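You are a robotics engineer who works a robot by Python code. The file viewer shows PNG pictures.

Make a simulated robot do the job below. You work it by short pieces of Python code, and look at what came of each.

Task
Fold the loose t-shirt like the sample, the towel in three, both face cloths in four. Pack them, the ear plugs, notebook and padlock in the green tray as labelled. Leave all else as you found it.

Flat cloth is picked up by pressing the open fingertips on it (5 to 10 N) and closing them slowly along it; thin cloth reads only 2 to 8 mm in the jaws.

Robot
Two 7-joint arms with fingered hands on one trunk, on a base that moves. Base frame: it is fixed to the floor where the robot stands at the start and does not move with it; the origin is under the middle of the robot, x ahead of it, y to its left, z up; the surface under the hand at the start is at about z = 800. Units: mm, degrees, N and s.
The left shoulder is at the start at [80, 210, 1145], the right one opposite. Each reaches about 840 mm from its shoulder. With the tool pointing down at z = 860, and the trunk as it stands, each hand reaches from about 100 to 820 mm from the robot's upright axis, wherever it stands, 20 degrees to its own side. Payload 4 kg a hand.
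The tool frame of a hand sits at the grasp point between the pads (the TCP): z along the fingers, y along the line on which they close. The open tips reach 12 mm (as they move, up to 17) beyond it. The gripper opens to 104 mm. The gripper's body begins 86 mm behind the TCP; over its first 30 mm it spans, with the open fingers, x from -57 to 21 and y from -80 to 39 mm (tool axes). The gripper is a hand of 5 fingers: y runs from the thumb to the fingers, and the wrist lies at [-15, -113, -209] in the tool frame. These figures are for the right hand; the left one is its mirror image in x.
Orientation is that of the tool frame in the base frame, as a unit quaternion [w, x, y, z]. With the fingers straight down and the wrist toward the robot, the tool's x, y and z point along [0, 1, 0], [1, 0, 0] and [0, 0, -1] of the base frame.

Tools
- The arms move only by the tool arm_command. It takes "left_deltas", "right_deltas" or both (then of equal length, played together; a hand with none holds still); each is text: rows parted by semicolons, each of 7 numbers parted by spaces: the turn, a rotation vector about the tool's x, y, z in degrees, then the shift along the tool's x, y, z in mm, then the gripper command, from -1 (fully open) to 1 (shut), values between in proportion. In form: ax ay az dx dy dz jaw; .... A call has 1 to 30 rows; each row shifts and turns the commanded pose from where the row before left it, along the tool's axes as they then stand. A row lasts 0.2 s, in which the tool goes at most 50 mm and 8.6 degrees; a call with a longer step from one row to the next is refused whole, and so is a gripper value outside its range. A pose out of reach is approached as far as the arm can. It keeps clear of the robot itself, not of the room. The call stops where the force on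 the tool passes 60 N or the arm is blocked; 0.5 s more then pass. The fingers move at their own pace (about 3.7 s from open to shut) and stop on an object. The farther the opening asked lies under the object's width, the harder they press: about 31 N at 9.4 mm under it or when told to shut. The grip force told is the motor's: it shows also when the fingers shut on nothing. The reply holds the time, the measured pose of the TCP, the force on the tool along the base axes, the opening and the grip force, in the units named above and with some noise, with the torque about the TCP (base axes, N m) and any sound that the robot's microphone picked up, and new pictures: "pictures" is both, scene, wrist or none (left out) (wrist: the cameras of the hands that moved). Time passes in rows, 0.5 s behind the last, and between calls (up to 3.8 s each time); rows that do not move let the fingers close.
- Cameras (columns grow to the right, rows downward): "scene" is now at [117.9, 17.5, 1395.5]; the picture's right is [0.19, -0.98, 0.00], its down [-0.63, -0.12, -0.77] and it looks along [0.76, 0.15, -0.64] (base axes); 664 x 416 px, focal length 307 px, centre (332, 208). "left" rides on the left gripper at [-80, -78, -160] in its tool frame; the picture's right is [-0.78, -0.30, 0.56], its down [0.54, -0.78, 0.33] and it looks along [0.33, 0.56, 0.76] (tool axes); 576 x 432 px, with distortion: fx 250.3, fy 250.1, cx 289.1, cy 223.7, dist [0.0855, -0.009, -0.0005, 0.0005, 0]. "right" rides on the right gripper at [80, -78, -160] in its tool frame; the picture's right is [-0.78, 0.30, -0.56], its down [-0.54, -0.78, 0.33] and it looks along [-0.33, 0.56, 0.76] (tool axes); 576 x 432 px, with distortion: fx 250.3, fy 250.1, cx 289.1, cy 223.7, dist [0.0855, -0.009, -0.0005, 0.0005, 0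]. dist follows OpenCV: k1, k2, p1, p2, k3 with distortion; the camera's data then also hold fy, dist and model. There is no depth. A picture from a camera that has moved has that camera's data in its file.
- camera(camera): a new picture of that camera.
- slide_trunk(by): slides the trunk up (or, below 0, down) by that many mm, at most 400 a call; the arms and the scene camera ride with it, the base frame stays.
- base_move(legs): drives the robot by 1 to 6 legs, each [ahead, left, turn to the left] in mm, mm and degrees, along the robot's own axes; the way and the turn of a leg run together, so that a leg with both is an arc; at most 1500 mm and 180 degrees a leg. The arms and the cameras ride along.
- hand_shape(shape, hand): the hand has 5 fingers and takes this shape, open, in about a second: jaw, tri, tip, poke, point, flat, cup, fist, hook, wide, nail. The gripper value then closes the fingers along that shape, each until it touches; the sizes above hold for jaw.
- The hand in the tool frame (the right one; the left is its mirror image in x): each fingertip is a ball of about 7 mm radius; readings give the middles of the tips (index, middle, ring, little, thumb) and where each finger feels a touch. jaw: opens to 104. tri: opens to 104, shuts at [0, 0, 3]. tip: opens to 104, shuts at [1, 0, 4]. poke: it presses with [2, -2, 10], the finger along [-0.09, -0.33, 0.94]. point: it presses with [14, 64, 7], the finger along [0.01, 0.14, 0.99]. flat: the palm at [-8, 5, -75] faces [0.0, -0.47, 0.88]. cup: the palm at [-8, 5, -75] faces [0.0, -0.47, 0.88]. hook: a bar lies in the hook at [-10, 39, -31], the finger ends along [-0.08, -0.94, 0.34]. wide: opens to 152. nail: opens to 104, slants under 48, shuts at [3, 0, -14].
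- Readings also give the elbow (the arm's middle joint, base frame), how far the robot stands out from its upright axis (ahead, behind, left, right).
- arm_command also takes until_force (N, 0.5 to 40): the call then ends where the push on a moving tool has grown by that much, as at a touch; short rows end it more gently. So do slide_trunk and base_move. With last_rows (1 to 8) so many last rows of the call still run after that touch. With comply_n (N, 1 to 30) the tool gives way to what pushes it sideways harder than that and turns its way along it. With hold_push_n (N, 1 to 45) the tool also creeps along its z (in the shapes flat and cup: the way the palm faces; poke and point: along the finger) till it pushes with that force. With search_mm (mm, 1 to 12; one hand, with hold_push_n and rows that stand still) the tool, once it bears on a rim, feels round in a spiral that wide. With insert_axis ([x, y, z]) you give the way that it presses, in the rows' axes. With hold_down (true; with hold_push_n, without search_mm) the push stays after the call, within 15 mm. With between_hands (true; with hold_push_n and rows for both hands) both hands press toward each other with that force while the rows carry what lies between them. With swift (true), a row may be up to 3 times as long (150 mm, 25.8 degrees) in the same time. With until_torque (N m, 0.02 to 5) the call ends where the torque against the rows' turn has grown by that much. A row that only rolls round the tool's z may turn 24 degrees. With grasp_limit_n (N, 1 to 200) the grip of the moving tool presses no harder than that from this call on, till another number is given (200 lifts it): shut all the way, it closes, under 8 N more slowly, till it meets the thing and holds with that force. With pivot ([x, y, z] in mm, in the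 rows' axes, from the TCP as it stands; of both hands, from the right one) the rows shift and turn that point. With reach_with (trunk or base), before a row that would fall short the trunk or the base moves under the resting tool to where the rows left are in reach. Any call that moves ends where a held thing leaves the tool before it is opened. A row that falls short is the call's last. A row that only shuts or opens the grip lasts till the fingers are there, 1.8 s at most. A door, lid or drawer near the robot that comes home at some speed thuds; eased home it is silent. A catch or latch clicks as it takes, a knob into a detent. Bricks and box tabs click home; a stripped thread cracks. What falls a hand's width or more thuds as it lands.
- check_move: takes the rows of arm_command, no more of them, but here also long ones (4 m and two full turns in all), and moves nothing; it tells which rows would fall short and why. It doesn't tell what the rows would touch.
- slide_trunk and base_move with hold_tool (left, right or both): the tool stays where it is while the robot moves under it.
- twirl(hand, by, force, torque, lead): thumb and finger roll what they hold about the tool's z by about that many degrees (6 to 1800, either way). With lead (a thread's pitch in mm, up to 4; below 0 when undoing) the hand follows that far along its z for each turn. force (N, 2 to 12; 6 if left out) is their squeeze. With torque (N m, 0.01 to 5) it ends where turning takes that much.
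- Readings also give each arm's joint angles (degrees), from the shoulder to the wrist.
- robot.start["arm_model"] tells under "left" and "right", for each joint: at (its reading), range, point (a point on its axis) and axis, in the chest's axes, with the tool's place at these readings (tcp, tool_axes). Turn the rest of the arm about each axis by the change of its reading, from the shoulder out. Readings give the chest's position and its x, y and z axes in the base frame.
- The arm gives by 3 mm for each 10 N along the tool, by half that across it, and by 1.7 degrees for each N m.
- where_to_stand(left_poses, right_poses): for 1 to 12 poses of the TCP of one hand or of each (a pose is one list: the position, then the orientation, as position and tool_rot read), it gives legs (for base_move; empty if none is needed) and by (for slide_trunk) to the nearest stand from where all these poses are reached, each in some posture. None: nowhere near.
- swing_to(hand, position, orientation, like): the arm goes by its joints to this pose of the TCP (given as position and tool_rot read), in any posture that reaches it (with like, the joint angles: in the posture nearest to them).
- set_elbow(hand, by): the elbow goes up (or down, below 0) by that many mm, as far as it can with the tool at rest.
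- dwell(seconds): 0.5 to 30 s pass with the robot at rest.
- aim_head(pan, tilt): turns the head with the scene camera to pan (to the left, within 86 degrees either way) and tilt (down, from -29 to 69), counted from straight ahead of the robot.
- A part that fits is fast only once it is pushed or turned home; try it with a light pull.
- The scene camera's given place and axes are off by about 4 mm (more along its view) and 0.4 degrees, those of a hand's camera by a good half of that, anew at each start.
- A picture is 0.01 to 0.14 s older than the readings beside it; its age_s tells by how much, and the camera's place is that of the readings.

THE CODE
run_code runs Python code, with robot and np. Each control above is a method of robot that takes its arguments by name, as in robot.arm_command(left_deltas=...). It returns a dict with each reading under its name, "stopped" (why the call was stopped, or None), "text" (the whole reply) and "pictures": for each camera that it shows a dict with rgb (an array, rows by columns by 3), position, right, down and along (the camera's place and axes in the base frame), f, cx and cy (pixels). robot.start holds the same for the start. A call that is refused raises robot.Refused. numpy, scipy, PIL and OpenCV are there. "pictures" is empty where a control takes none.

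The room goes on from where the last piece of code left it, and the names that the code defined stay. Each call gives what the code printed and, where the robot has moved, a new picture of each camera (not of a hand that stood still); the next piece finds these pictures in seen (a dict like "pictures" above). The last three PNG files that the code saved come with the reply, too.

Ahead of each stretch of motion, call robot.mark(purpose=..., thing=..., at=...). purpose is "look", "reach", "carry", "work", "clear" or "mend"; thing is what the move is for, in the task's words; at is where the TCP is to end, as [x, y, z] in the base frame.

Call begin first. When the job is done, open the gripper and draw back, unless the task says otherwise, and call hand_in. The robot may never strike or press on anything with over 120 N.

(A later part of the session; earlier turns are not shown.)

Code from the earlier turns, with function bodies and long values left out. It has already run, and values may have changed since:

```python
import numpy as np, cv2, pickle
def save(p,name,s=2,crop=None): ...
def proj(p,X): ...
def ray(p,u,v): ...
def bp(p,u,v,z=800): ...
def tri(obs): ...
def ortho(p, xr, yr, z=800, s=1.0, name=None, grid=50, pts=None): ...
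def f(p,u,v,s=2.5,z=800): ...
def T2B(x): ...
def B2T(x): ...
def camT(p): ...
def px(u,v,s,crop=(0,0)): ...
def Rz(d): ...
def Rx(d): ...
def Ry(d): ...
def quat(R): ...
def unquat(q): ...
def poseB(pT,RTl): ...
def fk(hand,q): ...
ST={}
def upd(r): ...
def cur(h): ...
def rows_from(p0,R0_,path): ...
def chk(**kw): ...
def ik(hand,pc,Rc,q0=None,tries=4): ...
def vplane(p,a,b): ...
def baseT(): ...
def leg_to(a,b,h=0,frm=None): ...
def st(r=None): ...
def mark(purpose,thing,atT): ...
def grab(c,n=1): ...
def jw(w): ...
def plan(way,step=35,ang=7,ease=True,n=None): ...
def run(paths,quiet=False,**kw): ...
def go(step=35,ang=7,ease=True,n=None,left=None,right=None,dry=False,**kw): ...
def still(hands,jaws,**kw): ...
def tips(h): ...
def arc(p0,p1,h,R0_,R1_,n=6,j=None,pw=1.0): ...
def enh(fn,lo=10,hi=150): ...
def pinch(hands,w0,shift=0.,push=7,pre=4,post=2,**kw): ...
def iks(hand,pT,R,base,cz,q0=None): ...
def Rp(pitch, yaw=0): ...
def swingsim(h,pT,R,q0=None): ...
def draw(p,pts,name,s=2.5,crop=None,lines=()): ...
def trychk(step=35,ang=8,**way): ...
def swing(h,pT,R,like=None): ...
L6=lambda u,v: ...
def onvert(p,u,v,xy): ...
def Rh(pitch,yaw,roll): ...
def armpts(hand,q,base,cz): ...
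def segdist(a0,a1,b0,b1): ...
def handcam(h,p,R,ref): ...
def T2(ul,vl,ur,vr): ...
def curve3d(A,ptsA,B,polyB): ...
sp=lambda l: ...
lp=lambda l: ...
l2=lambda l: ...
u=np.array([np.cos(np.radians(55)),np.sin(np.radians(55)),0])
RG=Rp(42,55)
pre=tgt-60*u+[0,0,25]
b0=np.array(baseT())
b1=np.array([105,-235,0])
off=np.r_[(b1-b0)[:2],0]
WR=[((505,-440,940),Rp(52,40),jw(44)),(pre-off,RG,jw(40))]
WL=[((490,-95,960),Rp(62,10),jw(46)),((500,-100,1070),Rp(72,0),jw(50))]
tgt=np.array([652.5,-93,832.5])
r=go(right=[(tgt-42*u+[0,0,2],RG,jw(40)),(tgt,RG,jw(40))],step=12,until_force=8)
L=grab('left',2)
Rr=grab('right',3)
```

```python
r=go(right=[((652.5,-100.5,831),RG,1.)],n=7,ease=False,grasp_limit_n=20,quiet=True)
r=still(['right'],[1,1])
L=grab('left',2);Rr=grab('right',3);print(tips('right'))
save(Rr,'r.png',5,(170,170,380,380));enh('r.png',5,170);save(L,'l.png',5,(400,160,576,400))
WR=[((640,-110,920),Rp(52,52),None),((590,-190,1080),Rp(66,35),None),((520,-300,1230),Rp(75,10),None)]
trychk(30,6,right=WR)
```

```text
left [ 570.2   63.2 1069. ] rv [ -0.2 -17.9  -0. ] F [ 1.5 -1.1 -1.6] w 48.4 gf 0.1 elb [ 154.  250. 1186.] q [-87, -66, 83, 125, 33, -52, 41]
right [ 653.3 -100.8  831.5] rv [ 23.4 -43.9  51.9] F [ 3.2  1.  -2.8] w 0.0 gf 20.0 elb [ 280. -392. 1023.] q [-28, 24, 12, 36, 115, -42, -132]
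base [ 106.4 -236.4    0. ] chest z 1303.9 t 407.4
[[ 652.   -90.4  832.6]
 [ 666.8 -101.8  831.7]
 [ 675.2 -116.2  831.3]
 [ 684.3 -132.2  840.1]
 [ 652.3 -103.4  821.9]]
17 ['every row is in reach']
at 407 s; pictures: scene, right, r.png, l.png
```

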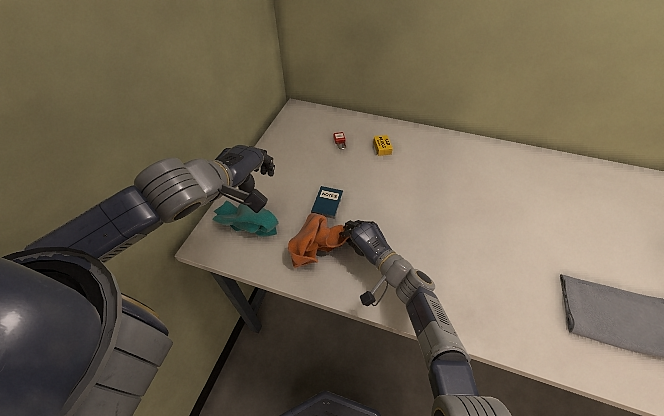

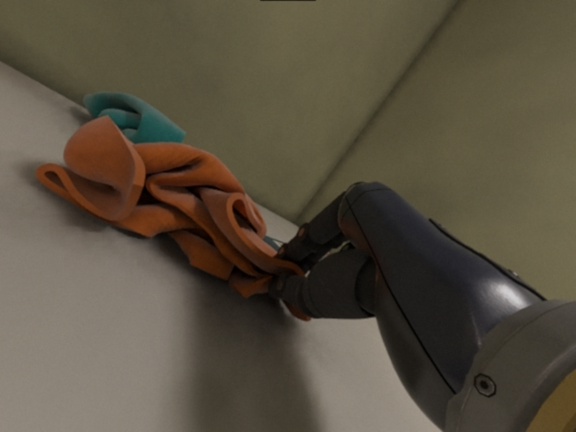

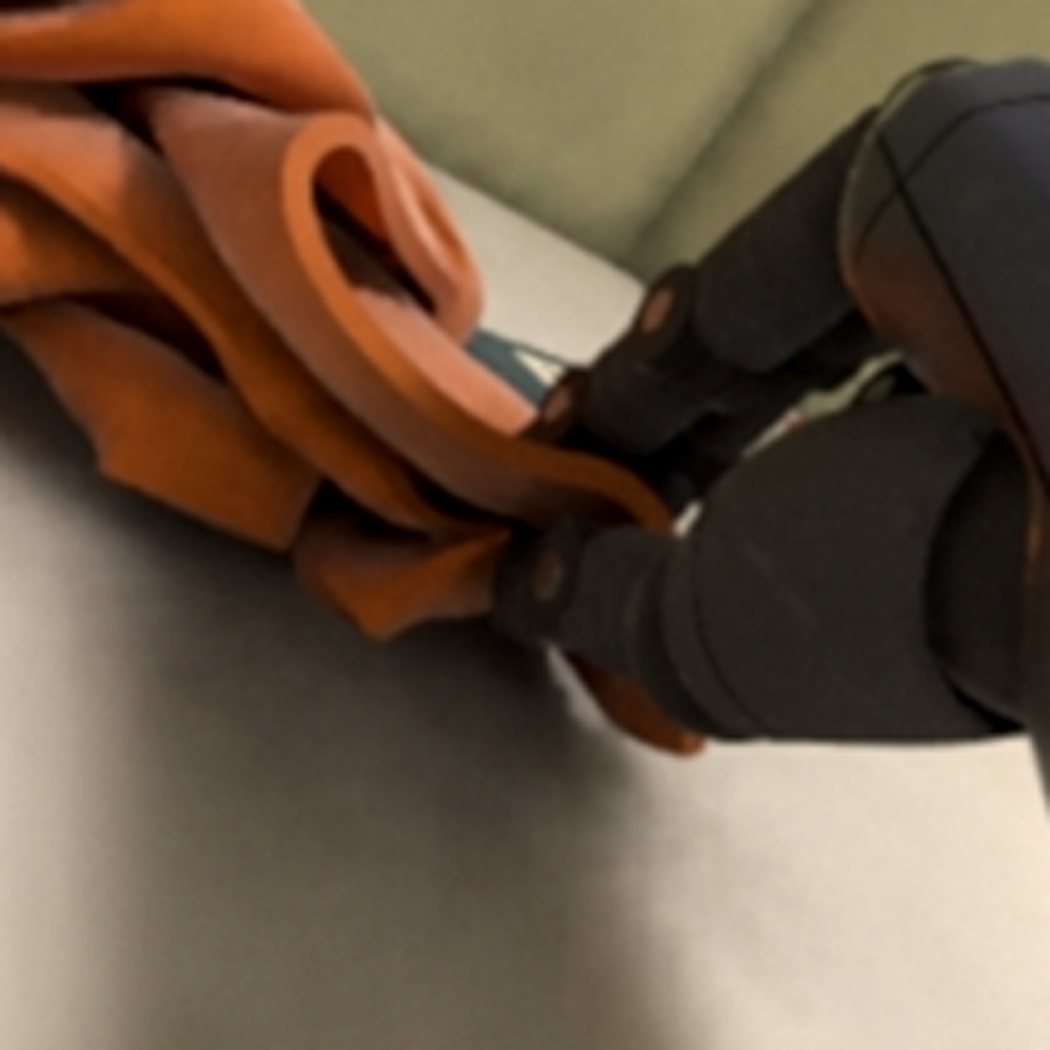

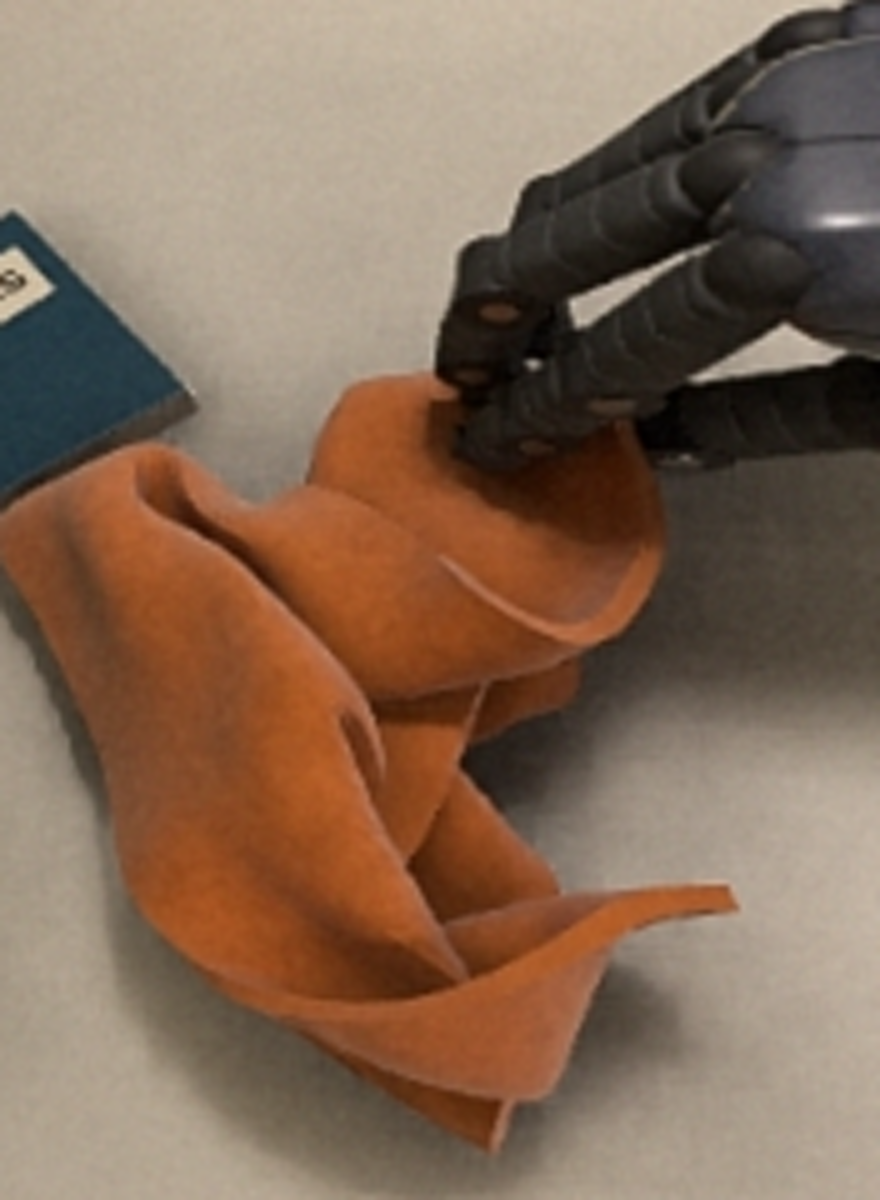

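```python
mark('work','face cloth',(520,-300,1230))
r=go(right=WR,step=25,ang=6)
S=grab('scene',1);Rr=grab('right',1);L=grab('left',1)
save(S,'s.png',4,(200,60,480,330));save(Rr,'r.png',2)
```

```text
left [ 570.5   62.5 1068.9] rv [ -0.2 -17.9  -0. ] F [ 0.8 -0.4 -1.2] w 48.4 gf 0.2 elb [ 155.  250. 1185.] q [-88, -66, 83, 125, 33, -52, 42]
right [ 517.4 -300.9 1228.3] rv [  1.7 -15.2   9.9] F [ 1.   1.5 -1.6] w 0.0 gf 19.8 elb [ 302. -229. 1129.] q [-60, 58, 29, 130, -45, -115, -25]
base [ 106.4 -236.4    0. ] chest z 1303.8 t 412.1
at 412 s; pictures: scene, right, s.png, r.png
```

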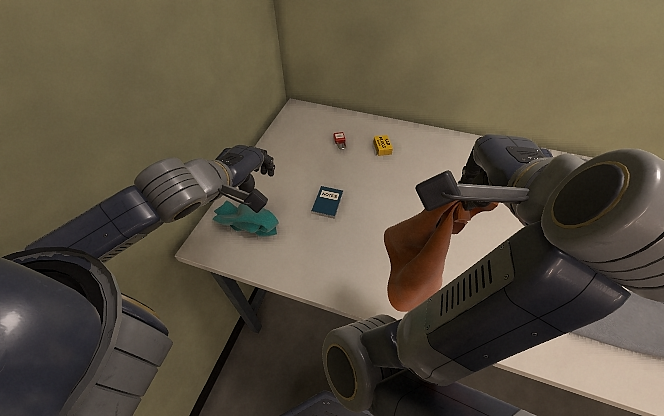

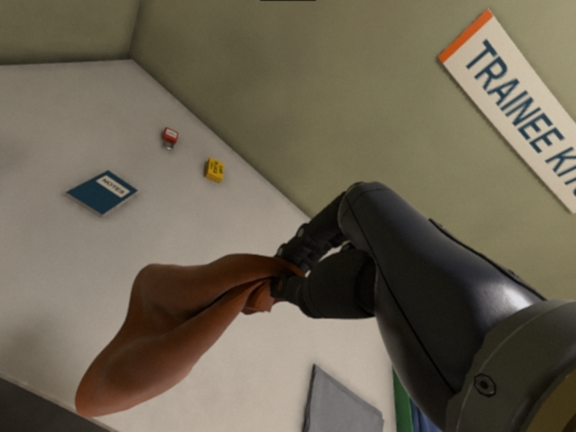

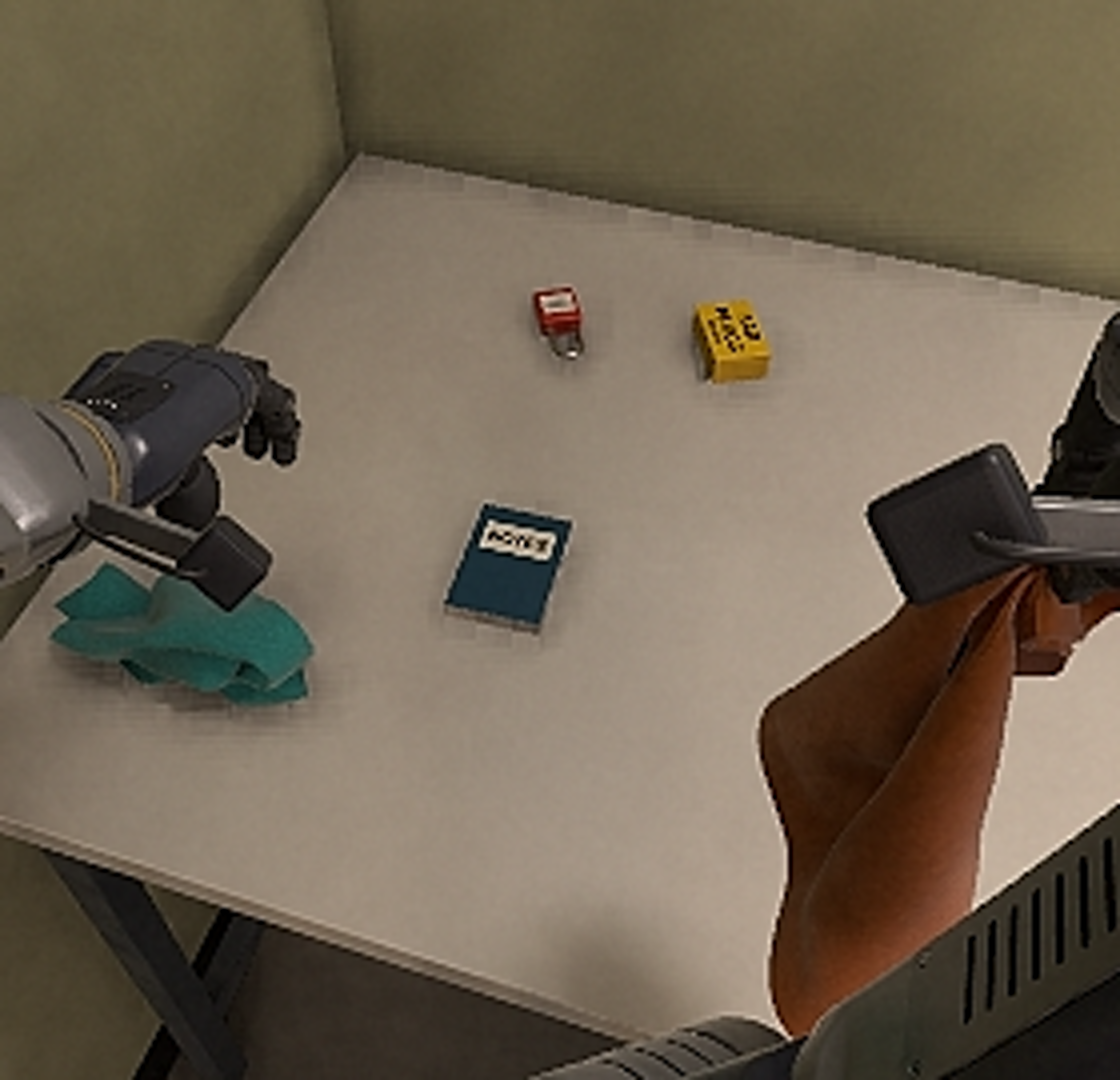

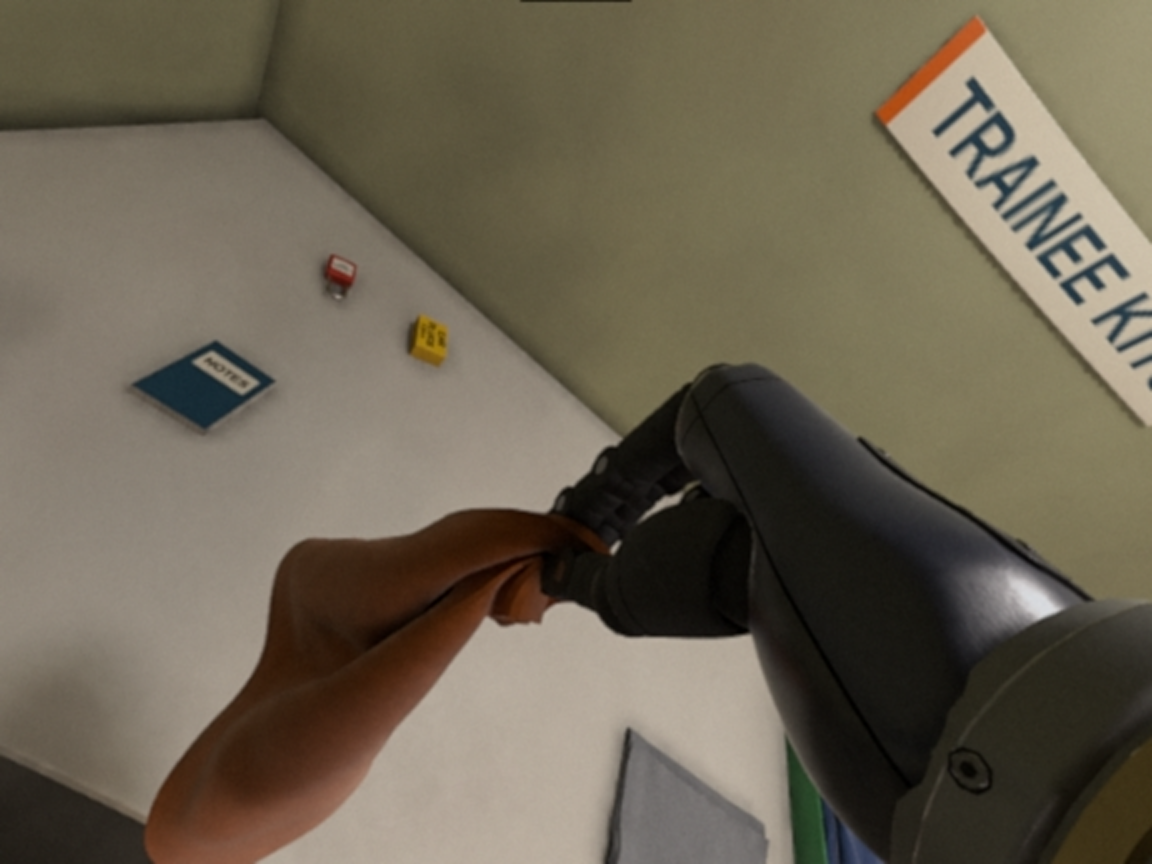

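```python
mark('mend','face cloth',(400,-480,1240))
r=robot.base_move(legs=[leg_to(-60,-410,0)]);upd(r)
r=robot.slide_trunk(by=135,hold_tool='right');st(r)
b=baseT();cz=ST['chest position'][2]
WL=[((430,-200,1150),Rh(50,-25,-30),jw(50)),((365,-290,1070),Rh(15,-65,-75),jw(50))]
WR=[((375,-480,1235),Rp(72,5),None),((400,-480,1240),Rp(70,0),None)]
trychk(30,7,left=WL,right=WR)
print(iks('left',WL[1][0],WL[1][1],b,cz,[30,-10,-30,90,70,-50,-40]))
```

```text
left [ 404.3 -109.6 1203.4] rv [ -0.2 -17.9  -0.1] F [ 1.4 -0.9 -2.1] w 48.4 gf 0.1 elb [ -12.   77. 1320.] q [-87, -66, 83, 124, 34, -52, 41]
right [ 350.8 -473.8 1227.9] rv [  1.5 -15.2   9.8] F [ 0.9  2.7 -3.1] w 0.0 gf 19.9 elb [  26. -541. 1148.] q [-75, 17, 48, 134, -22, -91, 0]
base [-6.080e+01 -4.054e+02  2.000e-01] chest z 1438.8 t 417.5
13 ['every row is in reach']
l q[37, -20, -11, 90, 96, -56, -42] e0 elb[-82, -266, 1164]
at 418 s; pictures: scene, right, left
```

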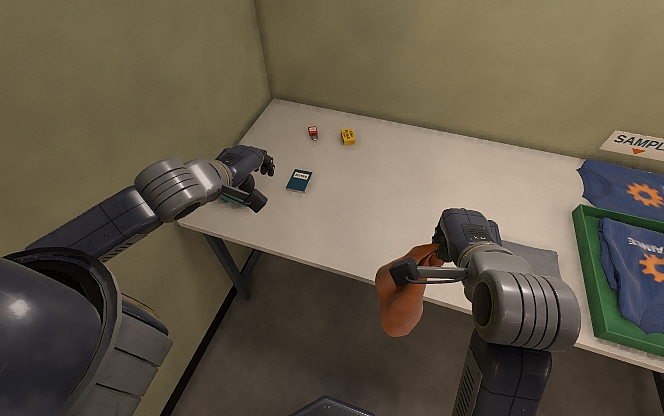

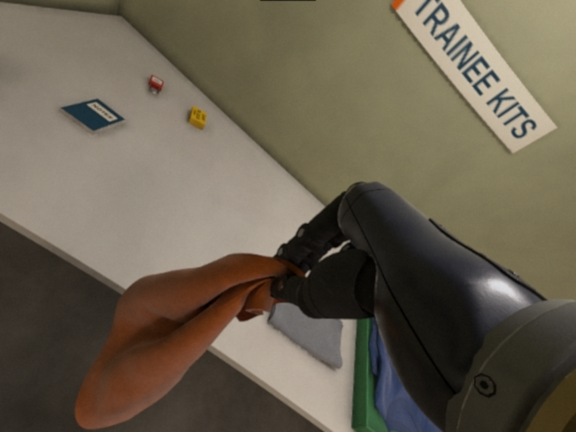

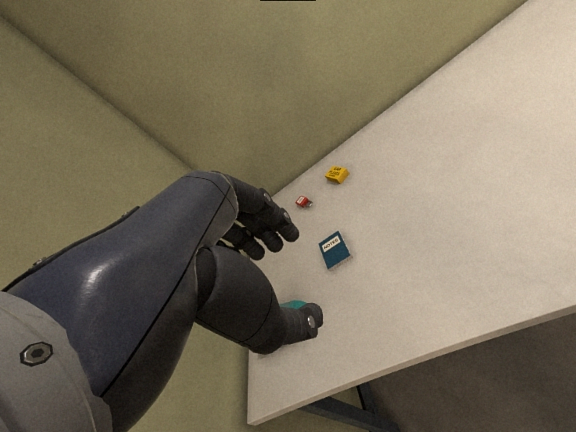

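```python
mark('mend','face cloth',(365,-290,1070))
r=go(left=WL,right=WR,step=28,ang=7)
S=grab('scene',1);Rr=grab('right',1);L=grab('left',1)
save(S,'s.png',4,(250,160,500,400));save(L,'l.png',2);enh('s.png',5,170);enh('l.png',5,170)
```

```text
left [ 364.6 -290.7 1070.6] rv [-70.4 -25.8   8.8] F [ 5.5  2.2 -4.1] w 48.4 gf 0.1 elb [ -50.   -2. 1222.] q [-74, -41, 36, 91, 29, 28, 67]
right [ 399.5 -479.7 1241.2] rv [ -0.1 -20.2  -0.1] F [ 1.   1.6 -2.4] w 0.0 gf 19.7 elb [  39. -514. 1158.] q [-72, 23, 46, 126, -33, -83, 6]
base [-6.080e+01 -4.054e+02  2.000e-01] chest z 1439.5 t 420.8
at 421 s; pictures: scene, right, left, s.png, l.png
```

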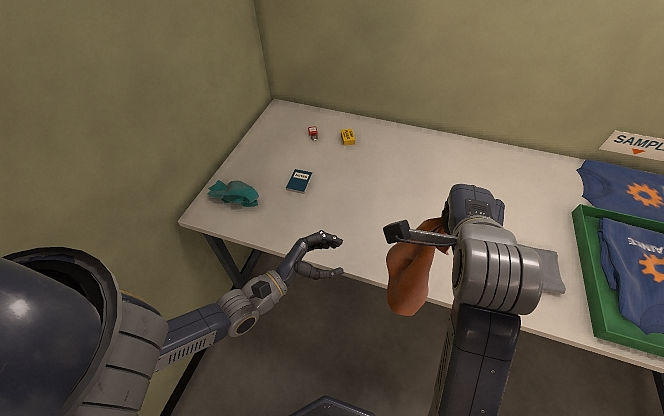

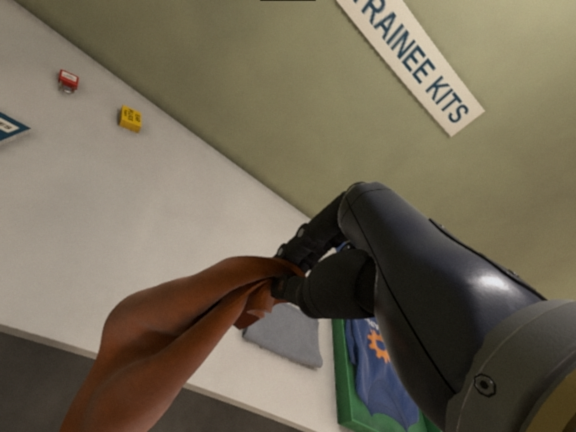

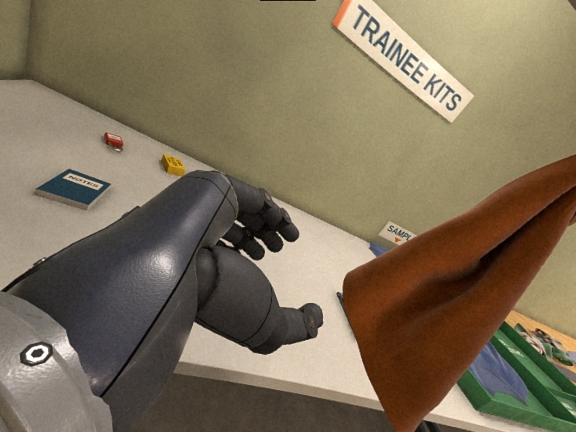

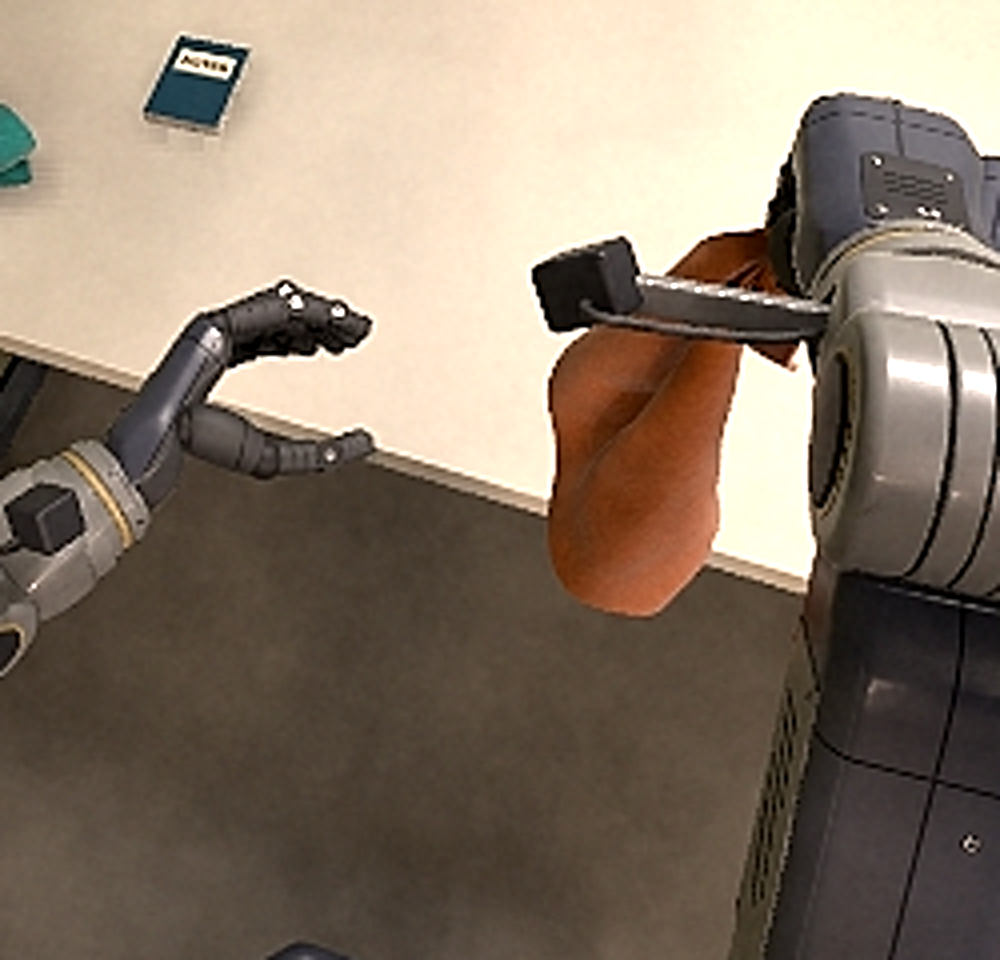

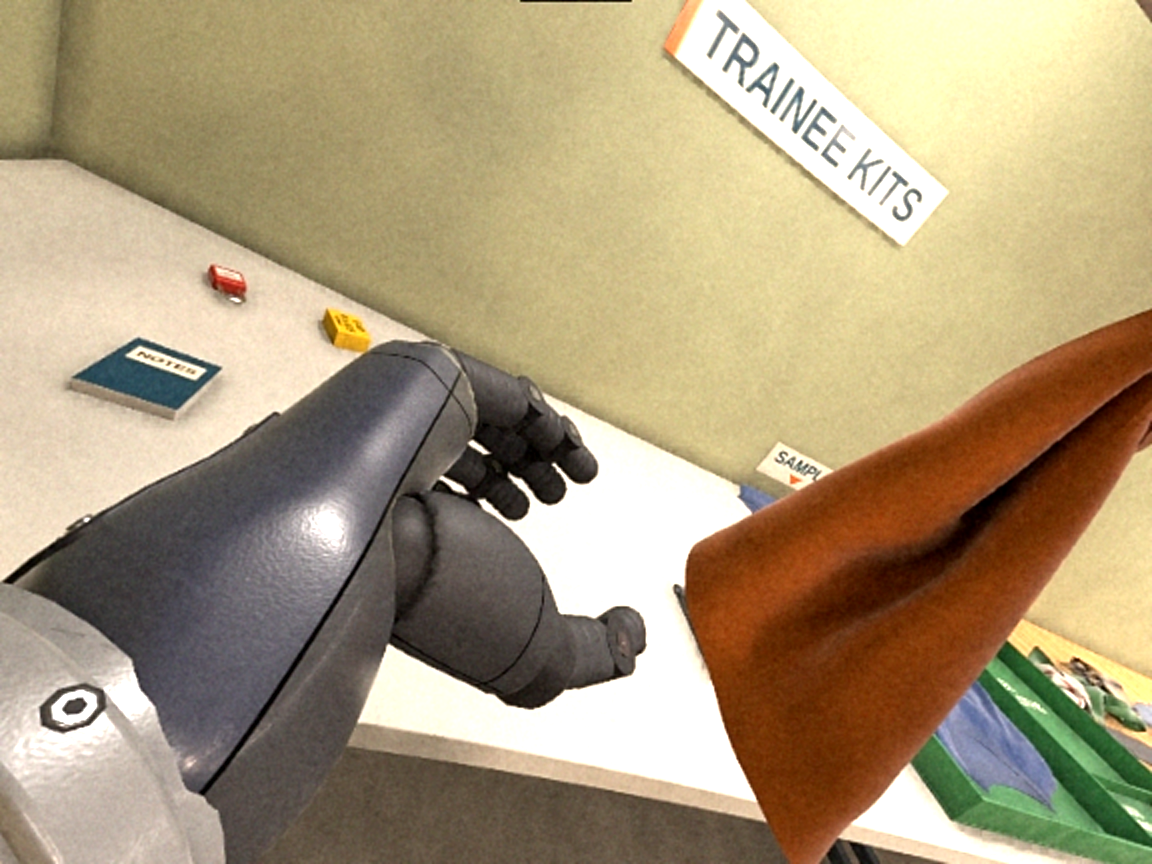

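```python
mark('mend','face cloth',(400,-490,1290))
r=go(right=[((400,-490,1290),Rp(70,95),None)],step=25,ang=6)
S=grab('scene',1);Rr=grab('right',1);L=grab('left',1)
save(S,'s.png',4,(250,160,500,400));save(L,'l.png',2);enh('s.png',5,170);enh('l.png',5,170)
```

```text
left [ 364.7 -291.2 1070.6] rv [-70.2 -25.7   8.7] F [ 5.2  1.  -4.2] w 48.4 gf 0.0 elb [-5.100e+01 -1.000e+00  1.222e+03] q [-74, -41, 36, 91, 29, 27, 67]
right [ 399.8 -491.3 1289.8] rv [ 17.  -15.1  93.9] F [ 0.1  1.6 -2.1] w 0.0 gf 19.5 elb [ 226. -673. 1226.] q [14, 49, -10, 86, 79, -115, -52]
base [-6.080e+01 -4.054e+02  2.000e-01] chest z 1438.8 t 425.2
at 425 s; pictures: scene, right, s.png, l.png
```

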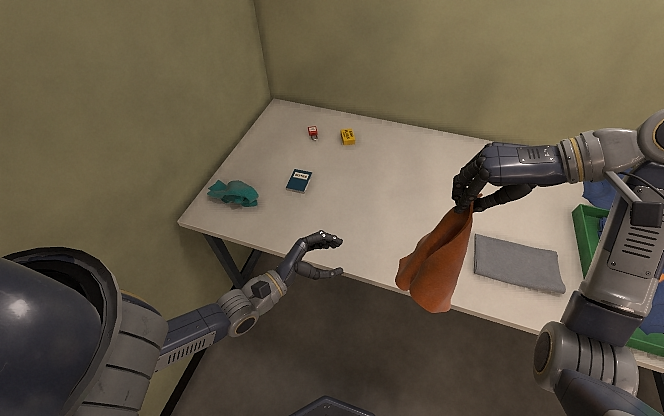

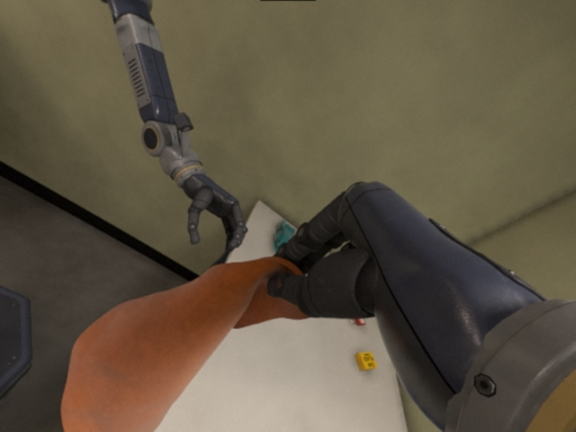

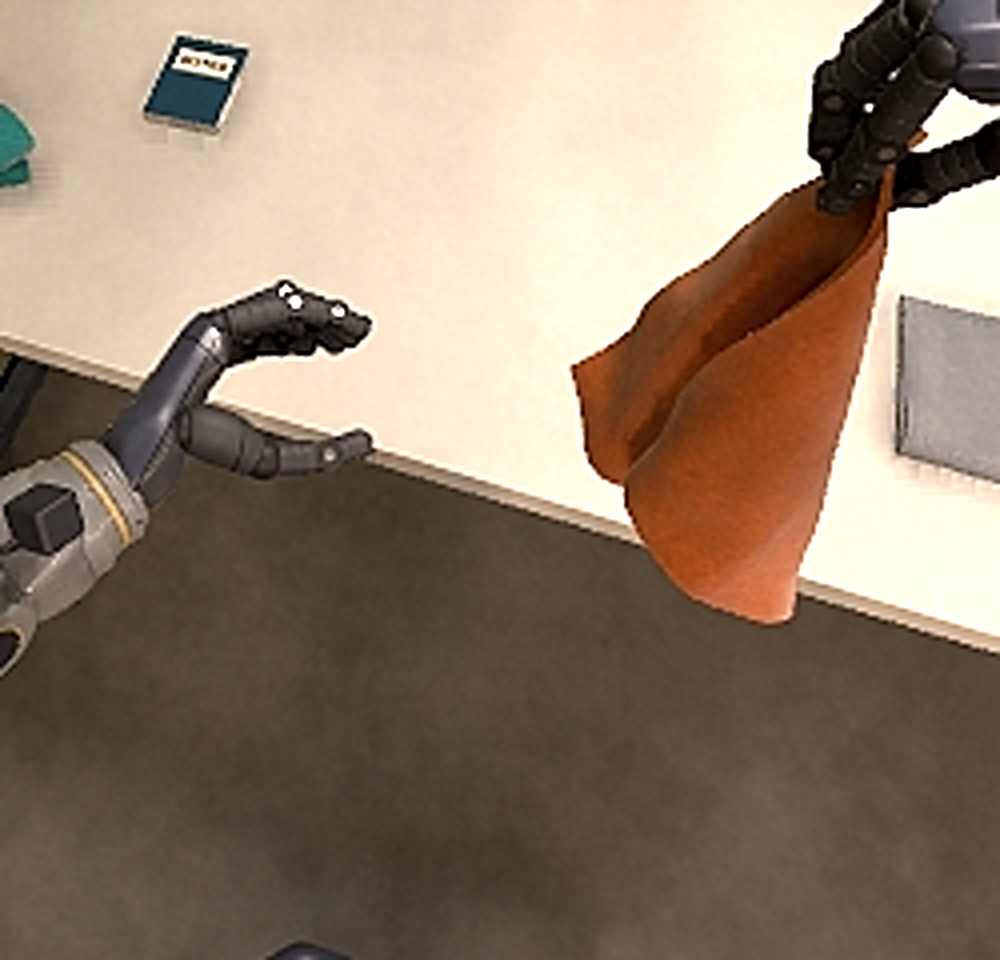

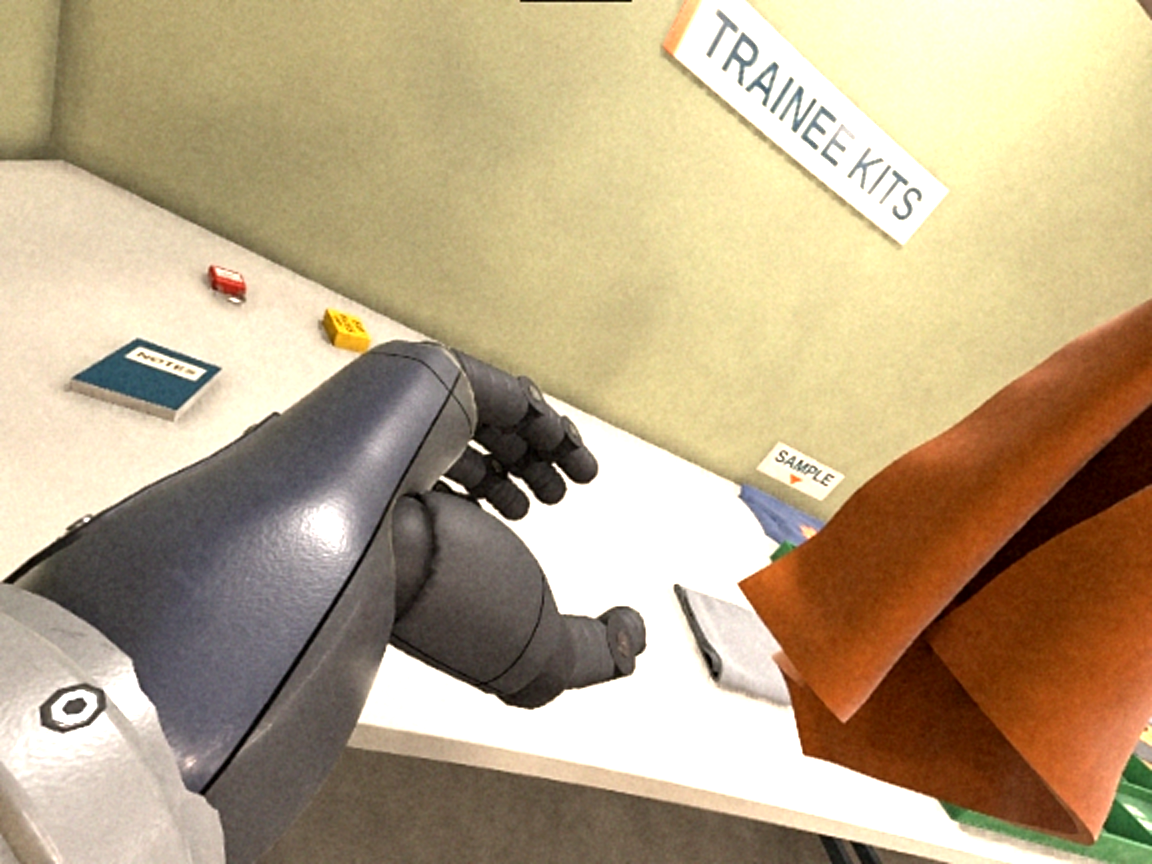

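```python
import time as _t
S=grab('scene',6);Rr=grab('right',3);L=grab('left',4)
cs=(375,170);cl=(340,130)
save(S,'s.png',7,(375,170,505,330));save(L,'l.png',4,(340,130,576,432));enh('s.png',5,150);enh('l.png',5,170);save(Rr,'r.png',3,(30,200,360,432));enh('r.png',5,150)
print(S['position'],L['position'],Rr['position'])
```

```text
[  46.24190338 -383.68503538 1672.        ] [ 218.64195377 -206.96824889 1168.3       ] [ 331.67415392 -625.2945351  1412.8       ]
at 430 s; pictures: s.png, l.png, r.png
```

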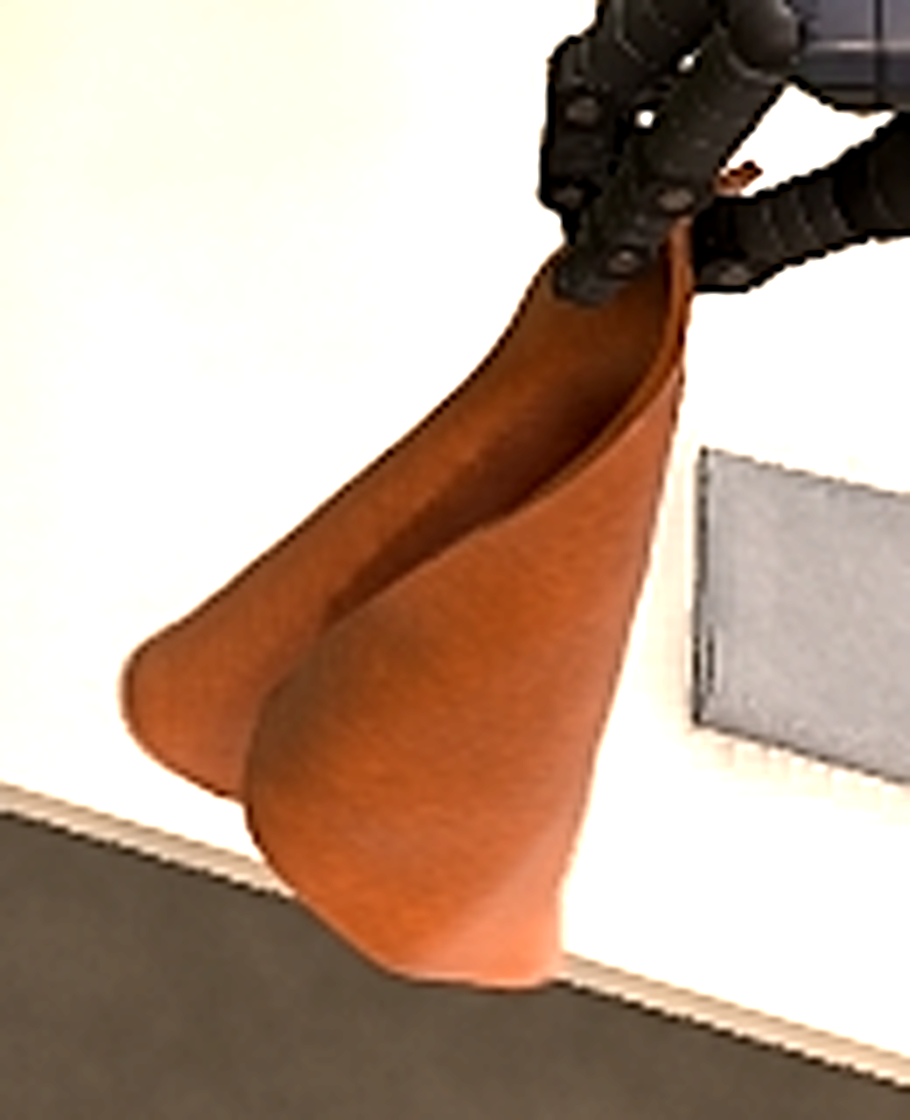

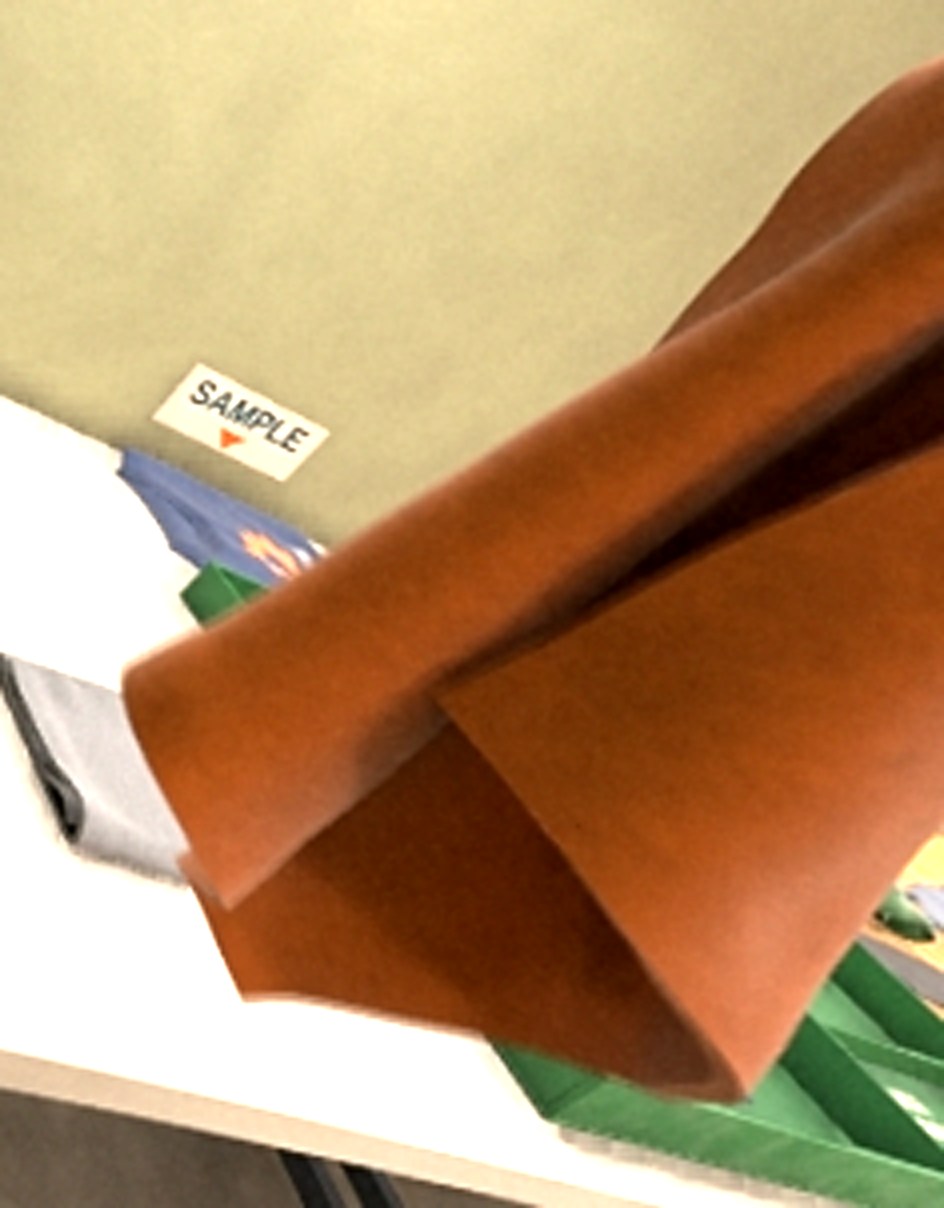

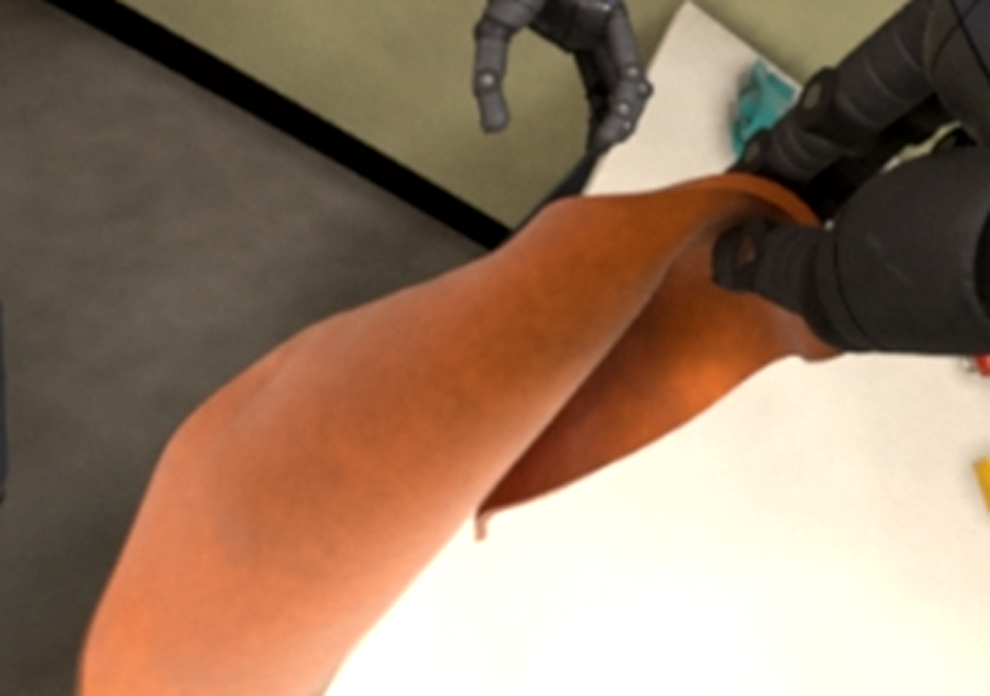

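```python
sp=lambda l:[px(u,v,7,cs) for u,v in l];lp=lambda l:[px(u,v,4,cl) for u,v in l]
polyS=sp([(685,300),(672,365),(610,440),(520,510),(450,545),(380,585),(320,630),(265,700),(245,770),(250,830),(300,905),(390,970),(480,990),(555,980)])
print('PQ edge');E1=curve3d(L,lp([(940,455),(800,505),(680,565),(560,632),(435,690)]),S,polyS[:9])
print('QD edge');E2=curve3d(L,lp([(500,775),(580,880),(660,985),(745,1085)]),S,polyS[7:])
print('other lobe');E3=curve3d(L,lp([(125,685),(160,790),(228,905)]),S,sp([(200,620),(135,660),(122,700),(140,750),(190,785),(245,800),(300,810)]))
lines=[]
for (u,v),col in zip(lp([(435,690),(580,880),(745,1085),(245,998),(228,905)]),[(255,0,0),(0,255,0),(0,0,255),(255,255,0),(255,0,255)]):
    d=ray(L,u,v);lines.append((L['position']+d*180,L['position']+d*450,col))
draw(S,[e[0] for e in E1+E2+E3],'s.png',7,(375,170,505,330),lines)
```

```text
PQ edge
(array([ 352.1, -458.5, 1187.3]), array([0.1, 0.1]))
(array([ 358.9, -457.6, 1168.5]), array([0., 0.]))
(array([ 362.4, -455.1, 1147.4]), array([0.1, 0.1]))
(array([ 365.8, -453.4, 1122.1]), array([0., 0.]))
(array([ 373.5, -453.2, 1093.3]), array([0., 0.]))
QD edge
(array([ 350.1, -450.5, 1092.1]), array([0., 0.]))
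(array([ 330.6, -456.5, 1087.9]), array([0.1, 0.1]))
(array([ 317.9, -473.6, 1080.2]), array([0.1, 0.1]))
(array([ 315. , -518.1, 1065. ]), array([0., 0.]))
other lobe
(array([ 410.1, -421.8, 1038.6]), array([0.1, 0.1]))
(array([ 379.8, -421.2, 1032.9]), array([0.1, 0.1]))
(array([ 386.8, -481.3,  997.3]), array([1.7, 1.7]))
at 430 s; pictures: s.png
```

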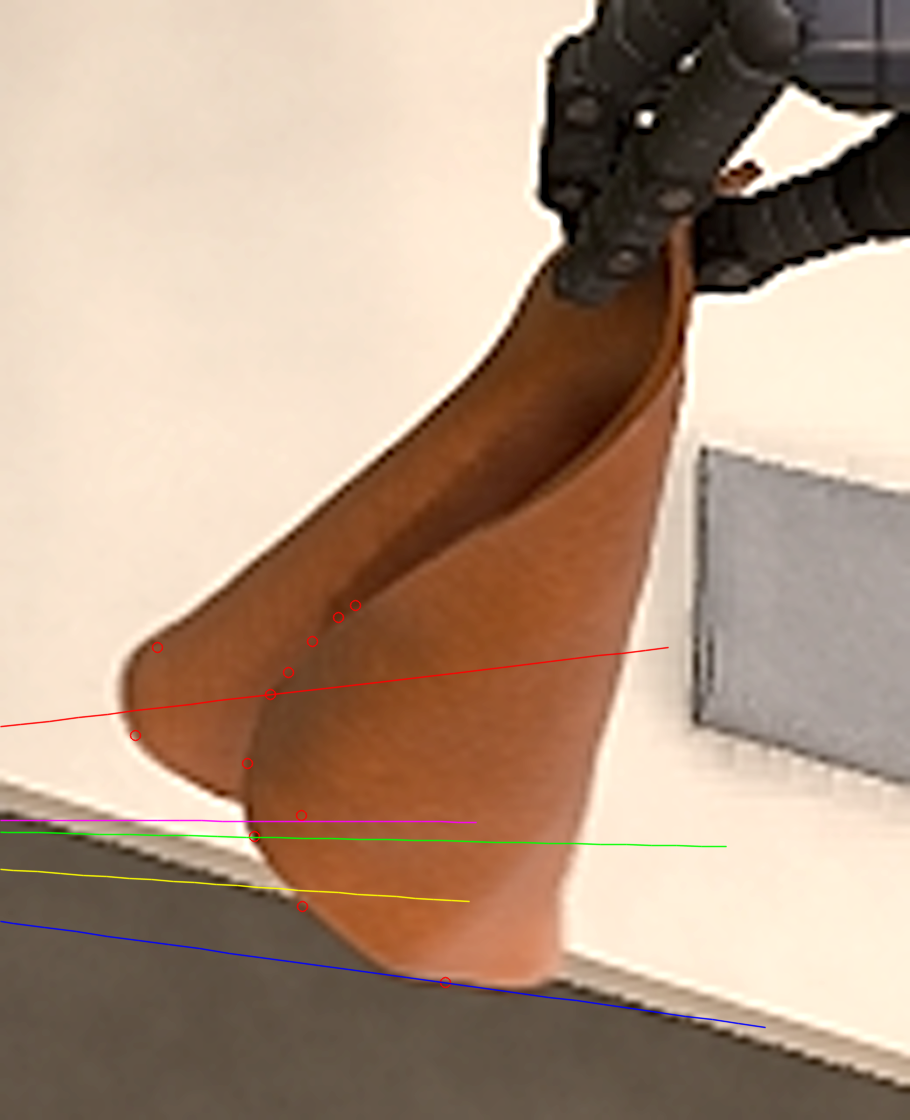

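```python
p,R=cur('right')
for uv in [(482,538),(482,515),(600,475),(700,415)]:
    d=ray(Rr,*px(*uv,3,(30,200)));o=Rr['position']-p
    for rad in (205,160,110):
        bq=o@d;t=-bq+np.sqrt(max(bq*bq-o@o+rad**2,0));print(uv,rad,(o+t*d).round(),end=' | ')
    print()
b=baseT();cz=ST['chest position'][2]
for pt,pit,yaw in [((400,-540,1220),74,-40),((400,-560,1200),80,-60),((400,-580,1180),85,-75)]:
    print(iks('right',pt,Rp(pit,yaw),b,cz,[-40,37,10,100,-57,-100,40]))
```

```text
(482, 538) 205 [  25.  -12. -203.] | (482, 538) 160 [  12.  -29. -157.] | (482, 538) 110 [ -5. -52. -97.] | 
(482, 515) 205 [  22.   -5. -204.] | (482, 515) 160 [   9.  -23. -158.] | (482, 515) 110 [  -7.  -46. -100.] | 
(600, 475) 205 [  59.   23. -195.] | (600, 475) 160 [  43.    3. -154.] | (600, 475) 110 [  23.  -22. -105.] | 
(700, 415) 205 [  88.   56. -176.] | (700, 415) 160 [  70.   33. -140.] | (700, 415) 110 [ 48.   7. -99.] | 
r q[-73, 33, 48, 112, -69, -89, 34] e0 elb[47, -464, 1181]
r q[-70, 43, 54, 102, -80, -94, 47] e0 elb[69, -427, 1211]
r q[-69, 55, 68, 95, -91, -89, 56] e0 elb[85, -384, 1260]
at 430 s; pictures: none, as the robot has not moved
```

```python
WR=[((405,-510,1280),Rp(70,30),None),((400,-545,1240),Rp(76,-52),None)]
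mark('work','face cloth',(400,-545,1240))
r=go(right=WR,step=25,ang=7)
S=grab('scene',1);Rr=grab('right',1);L=grab('left',1)
save(S,'s.png',4,(250,160,500,400));save(L,'l.png',2);enh('s.png',5,170);enh('l.png',5,170)
```

```text
left [ 364.8 -290.5 1070.6] rv [-70.2 -25.7   8.7] F [ 4.9  1.1 -3.9] w 48.4 gf 0.1 elb [ -50.   -2. 1222.] q [-74, -41, 36, 91, 29, 27, 67]
right [ 400.  -544.2 1239.9] rv [ -6.4 -13.3 -51.6] F [-0.7  2.8 -3.3] w 0.0 gf 20.2 elb [ 133. -526. 1175.] q [-39, 33, 4, 107, -62, -115, 46]
base [-6.080e+01 -4.054e+02  2.000e-01] chest z 1438.8 t 436.0
at 436 s; pictures: scene, right, s.png, l.png
```

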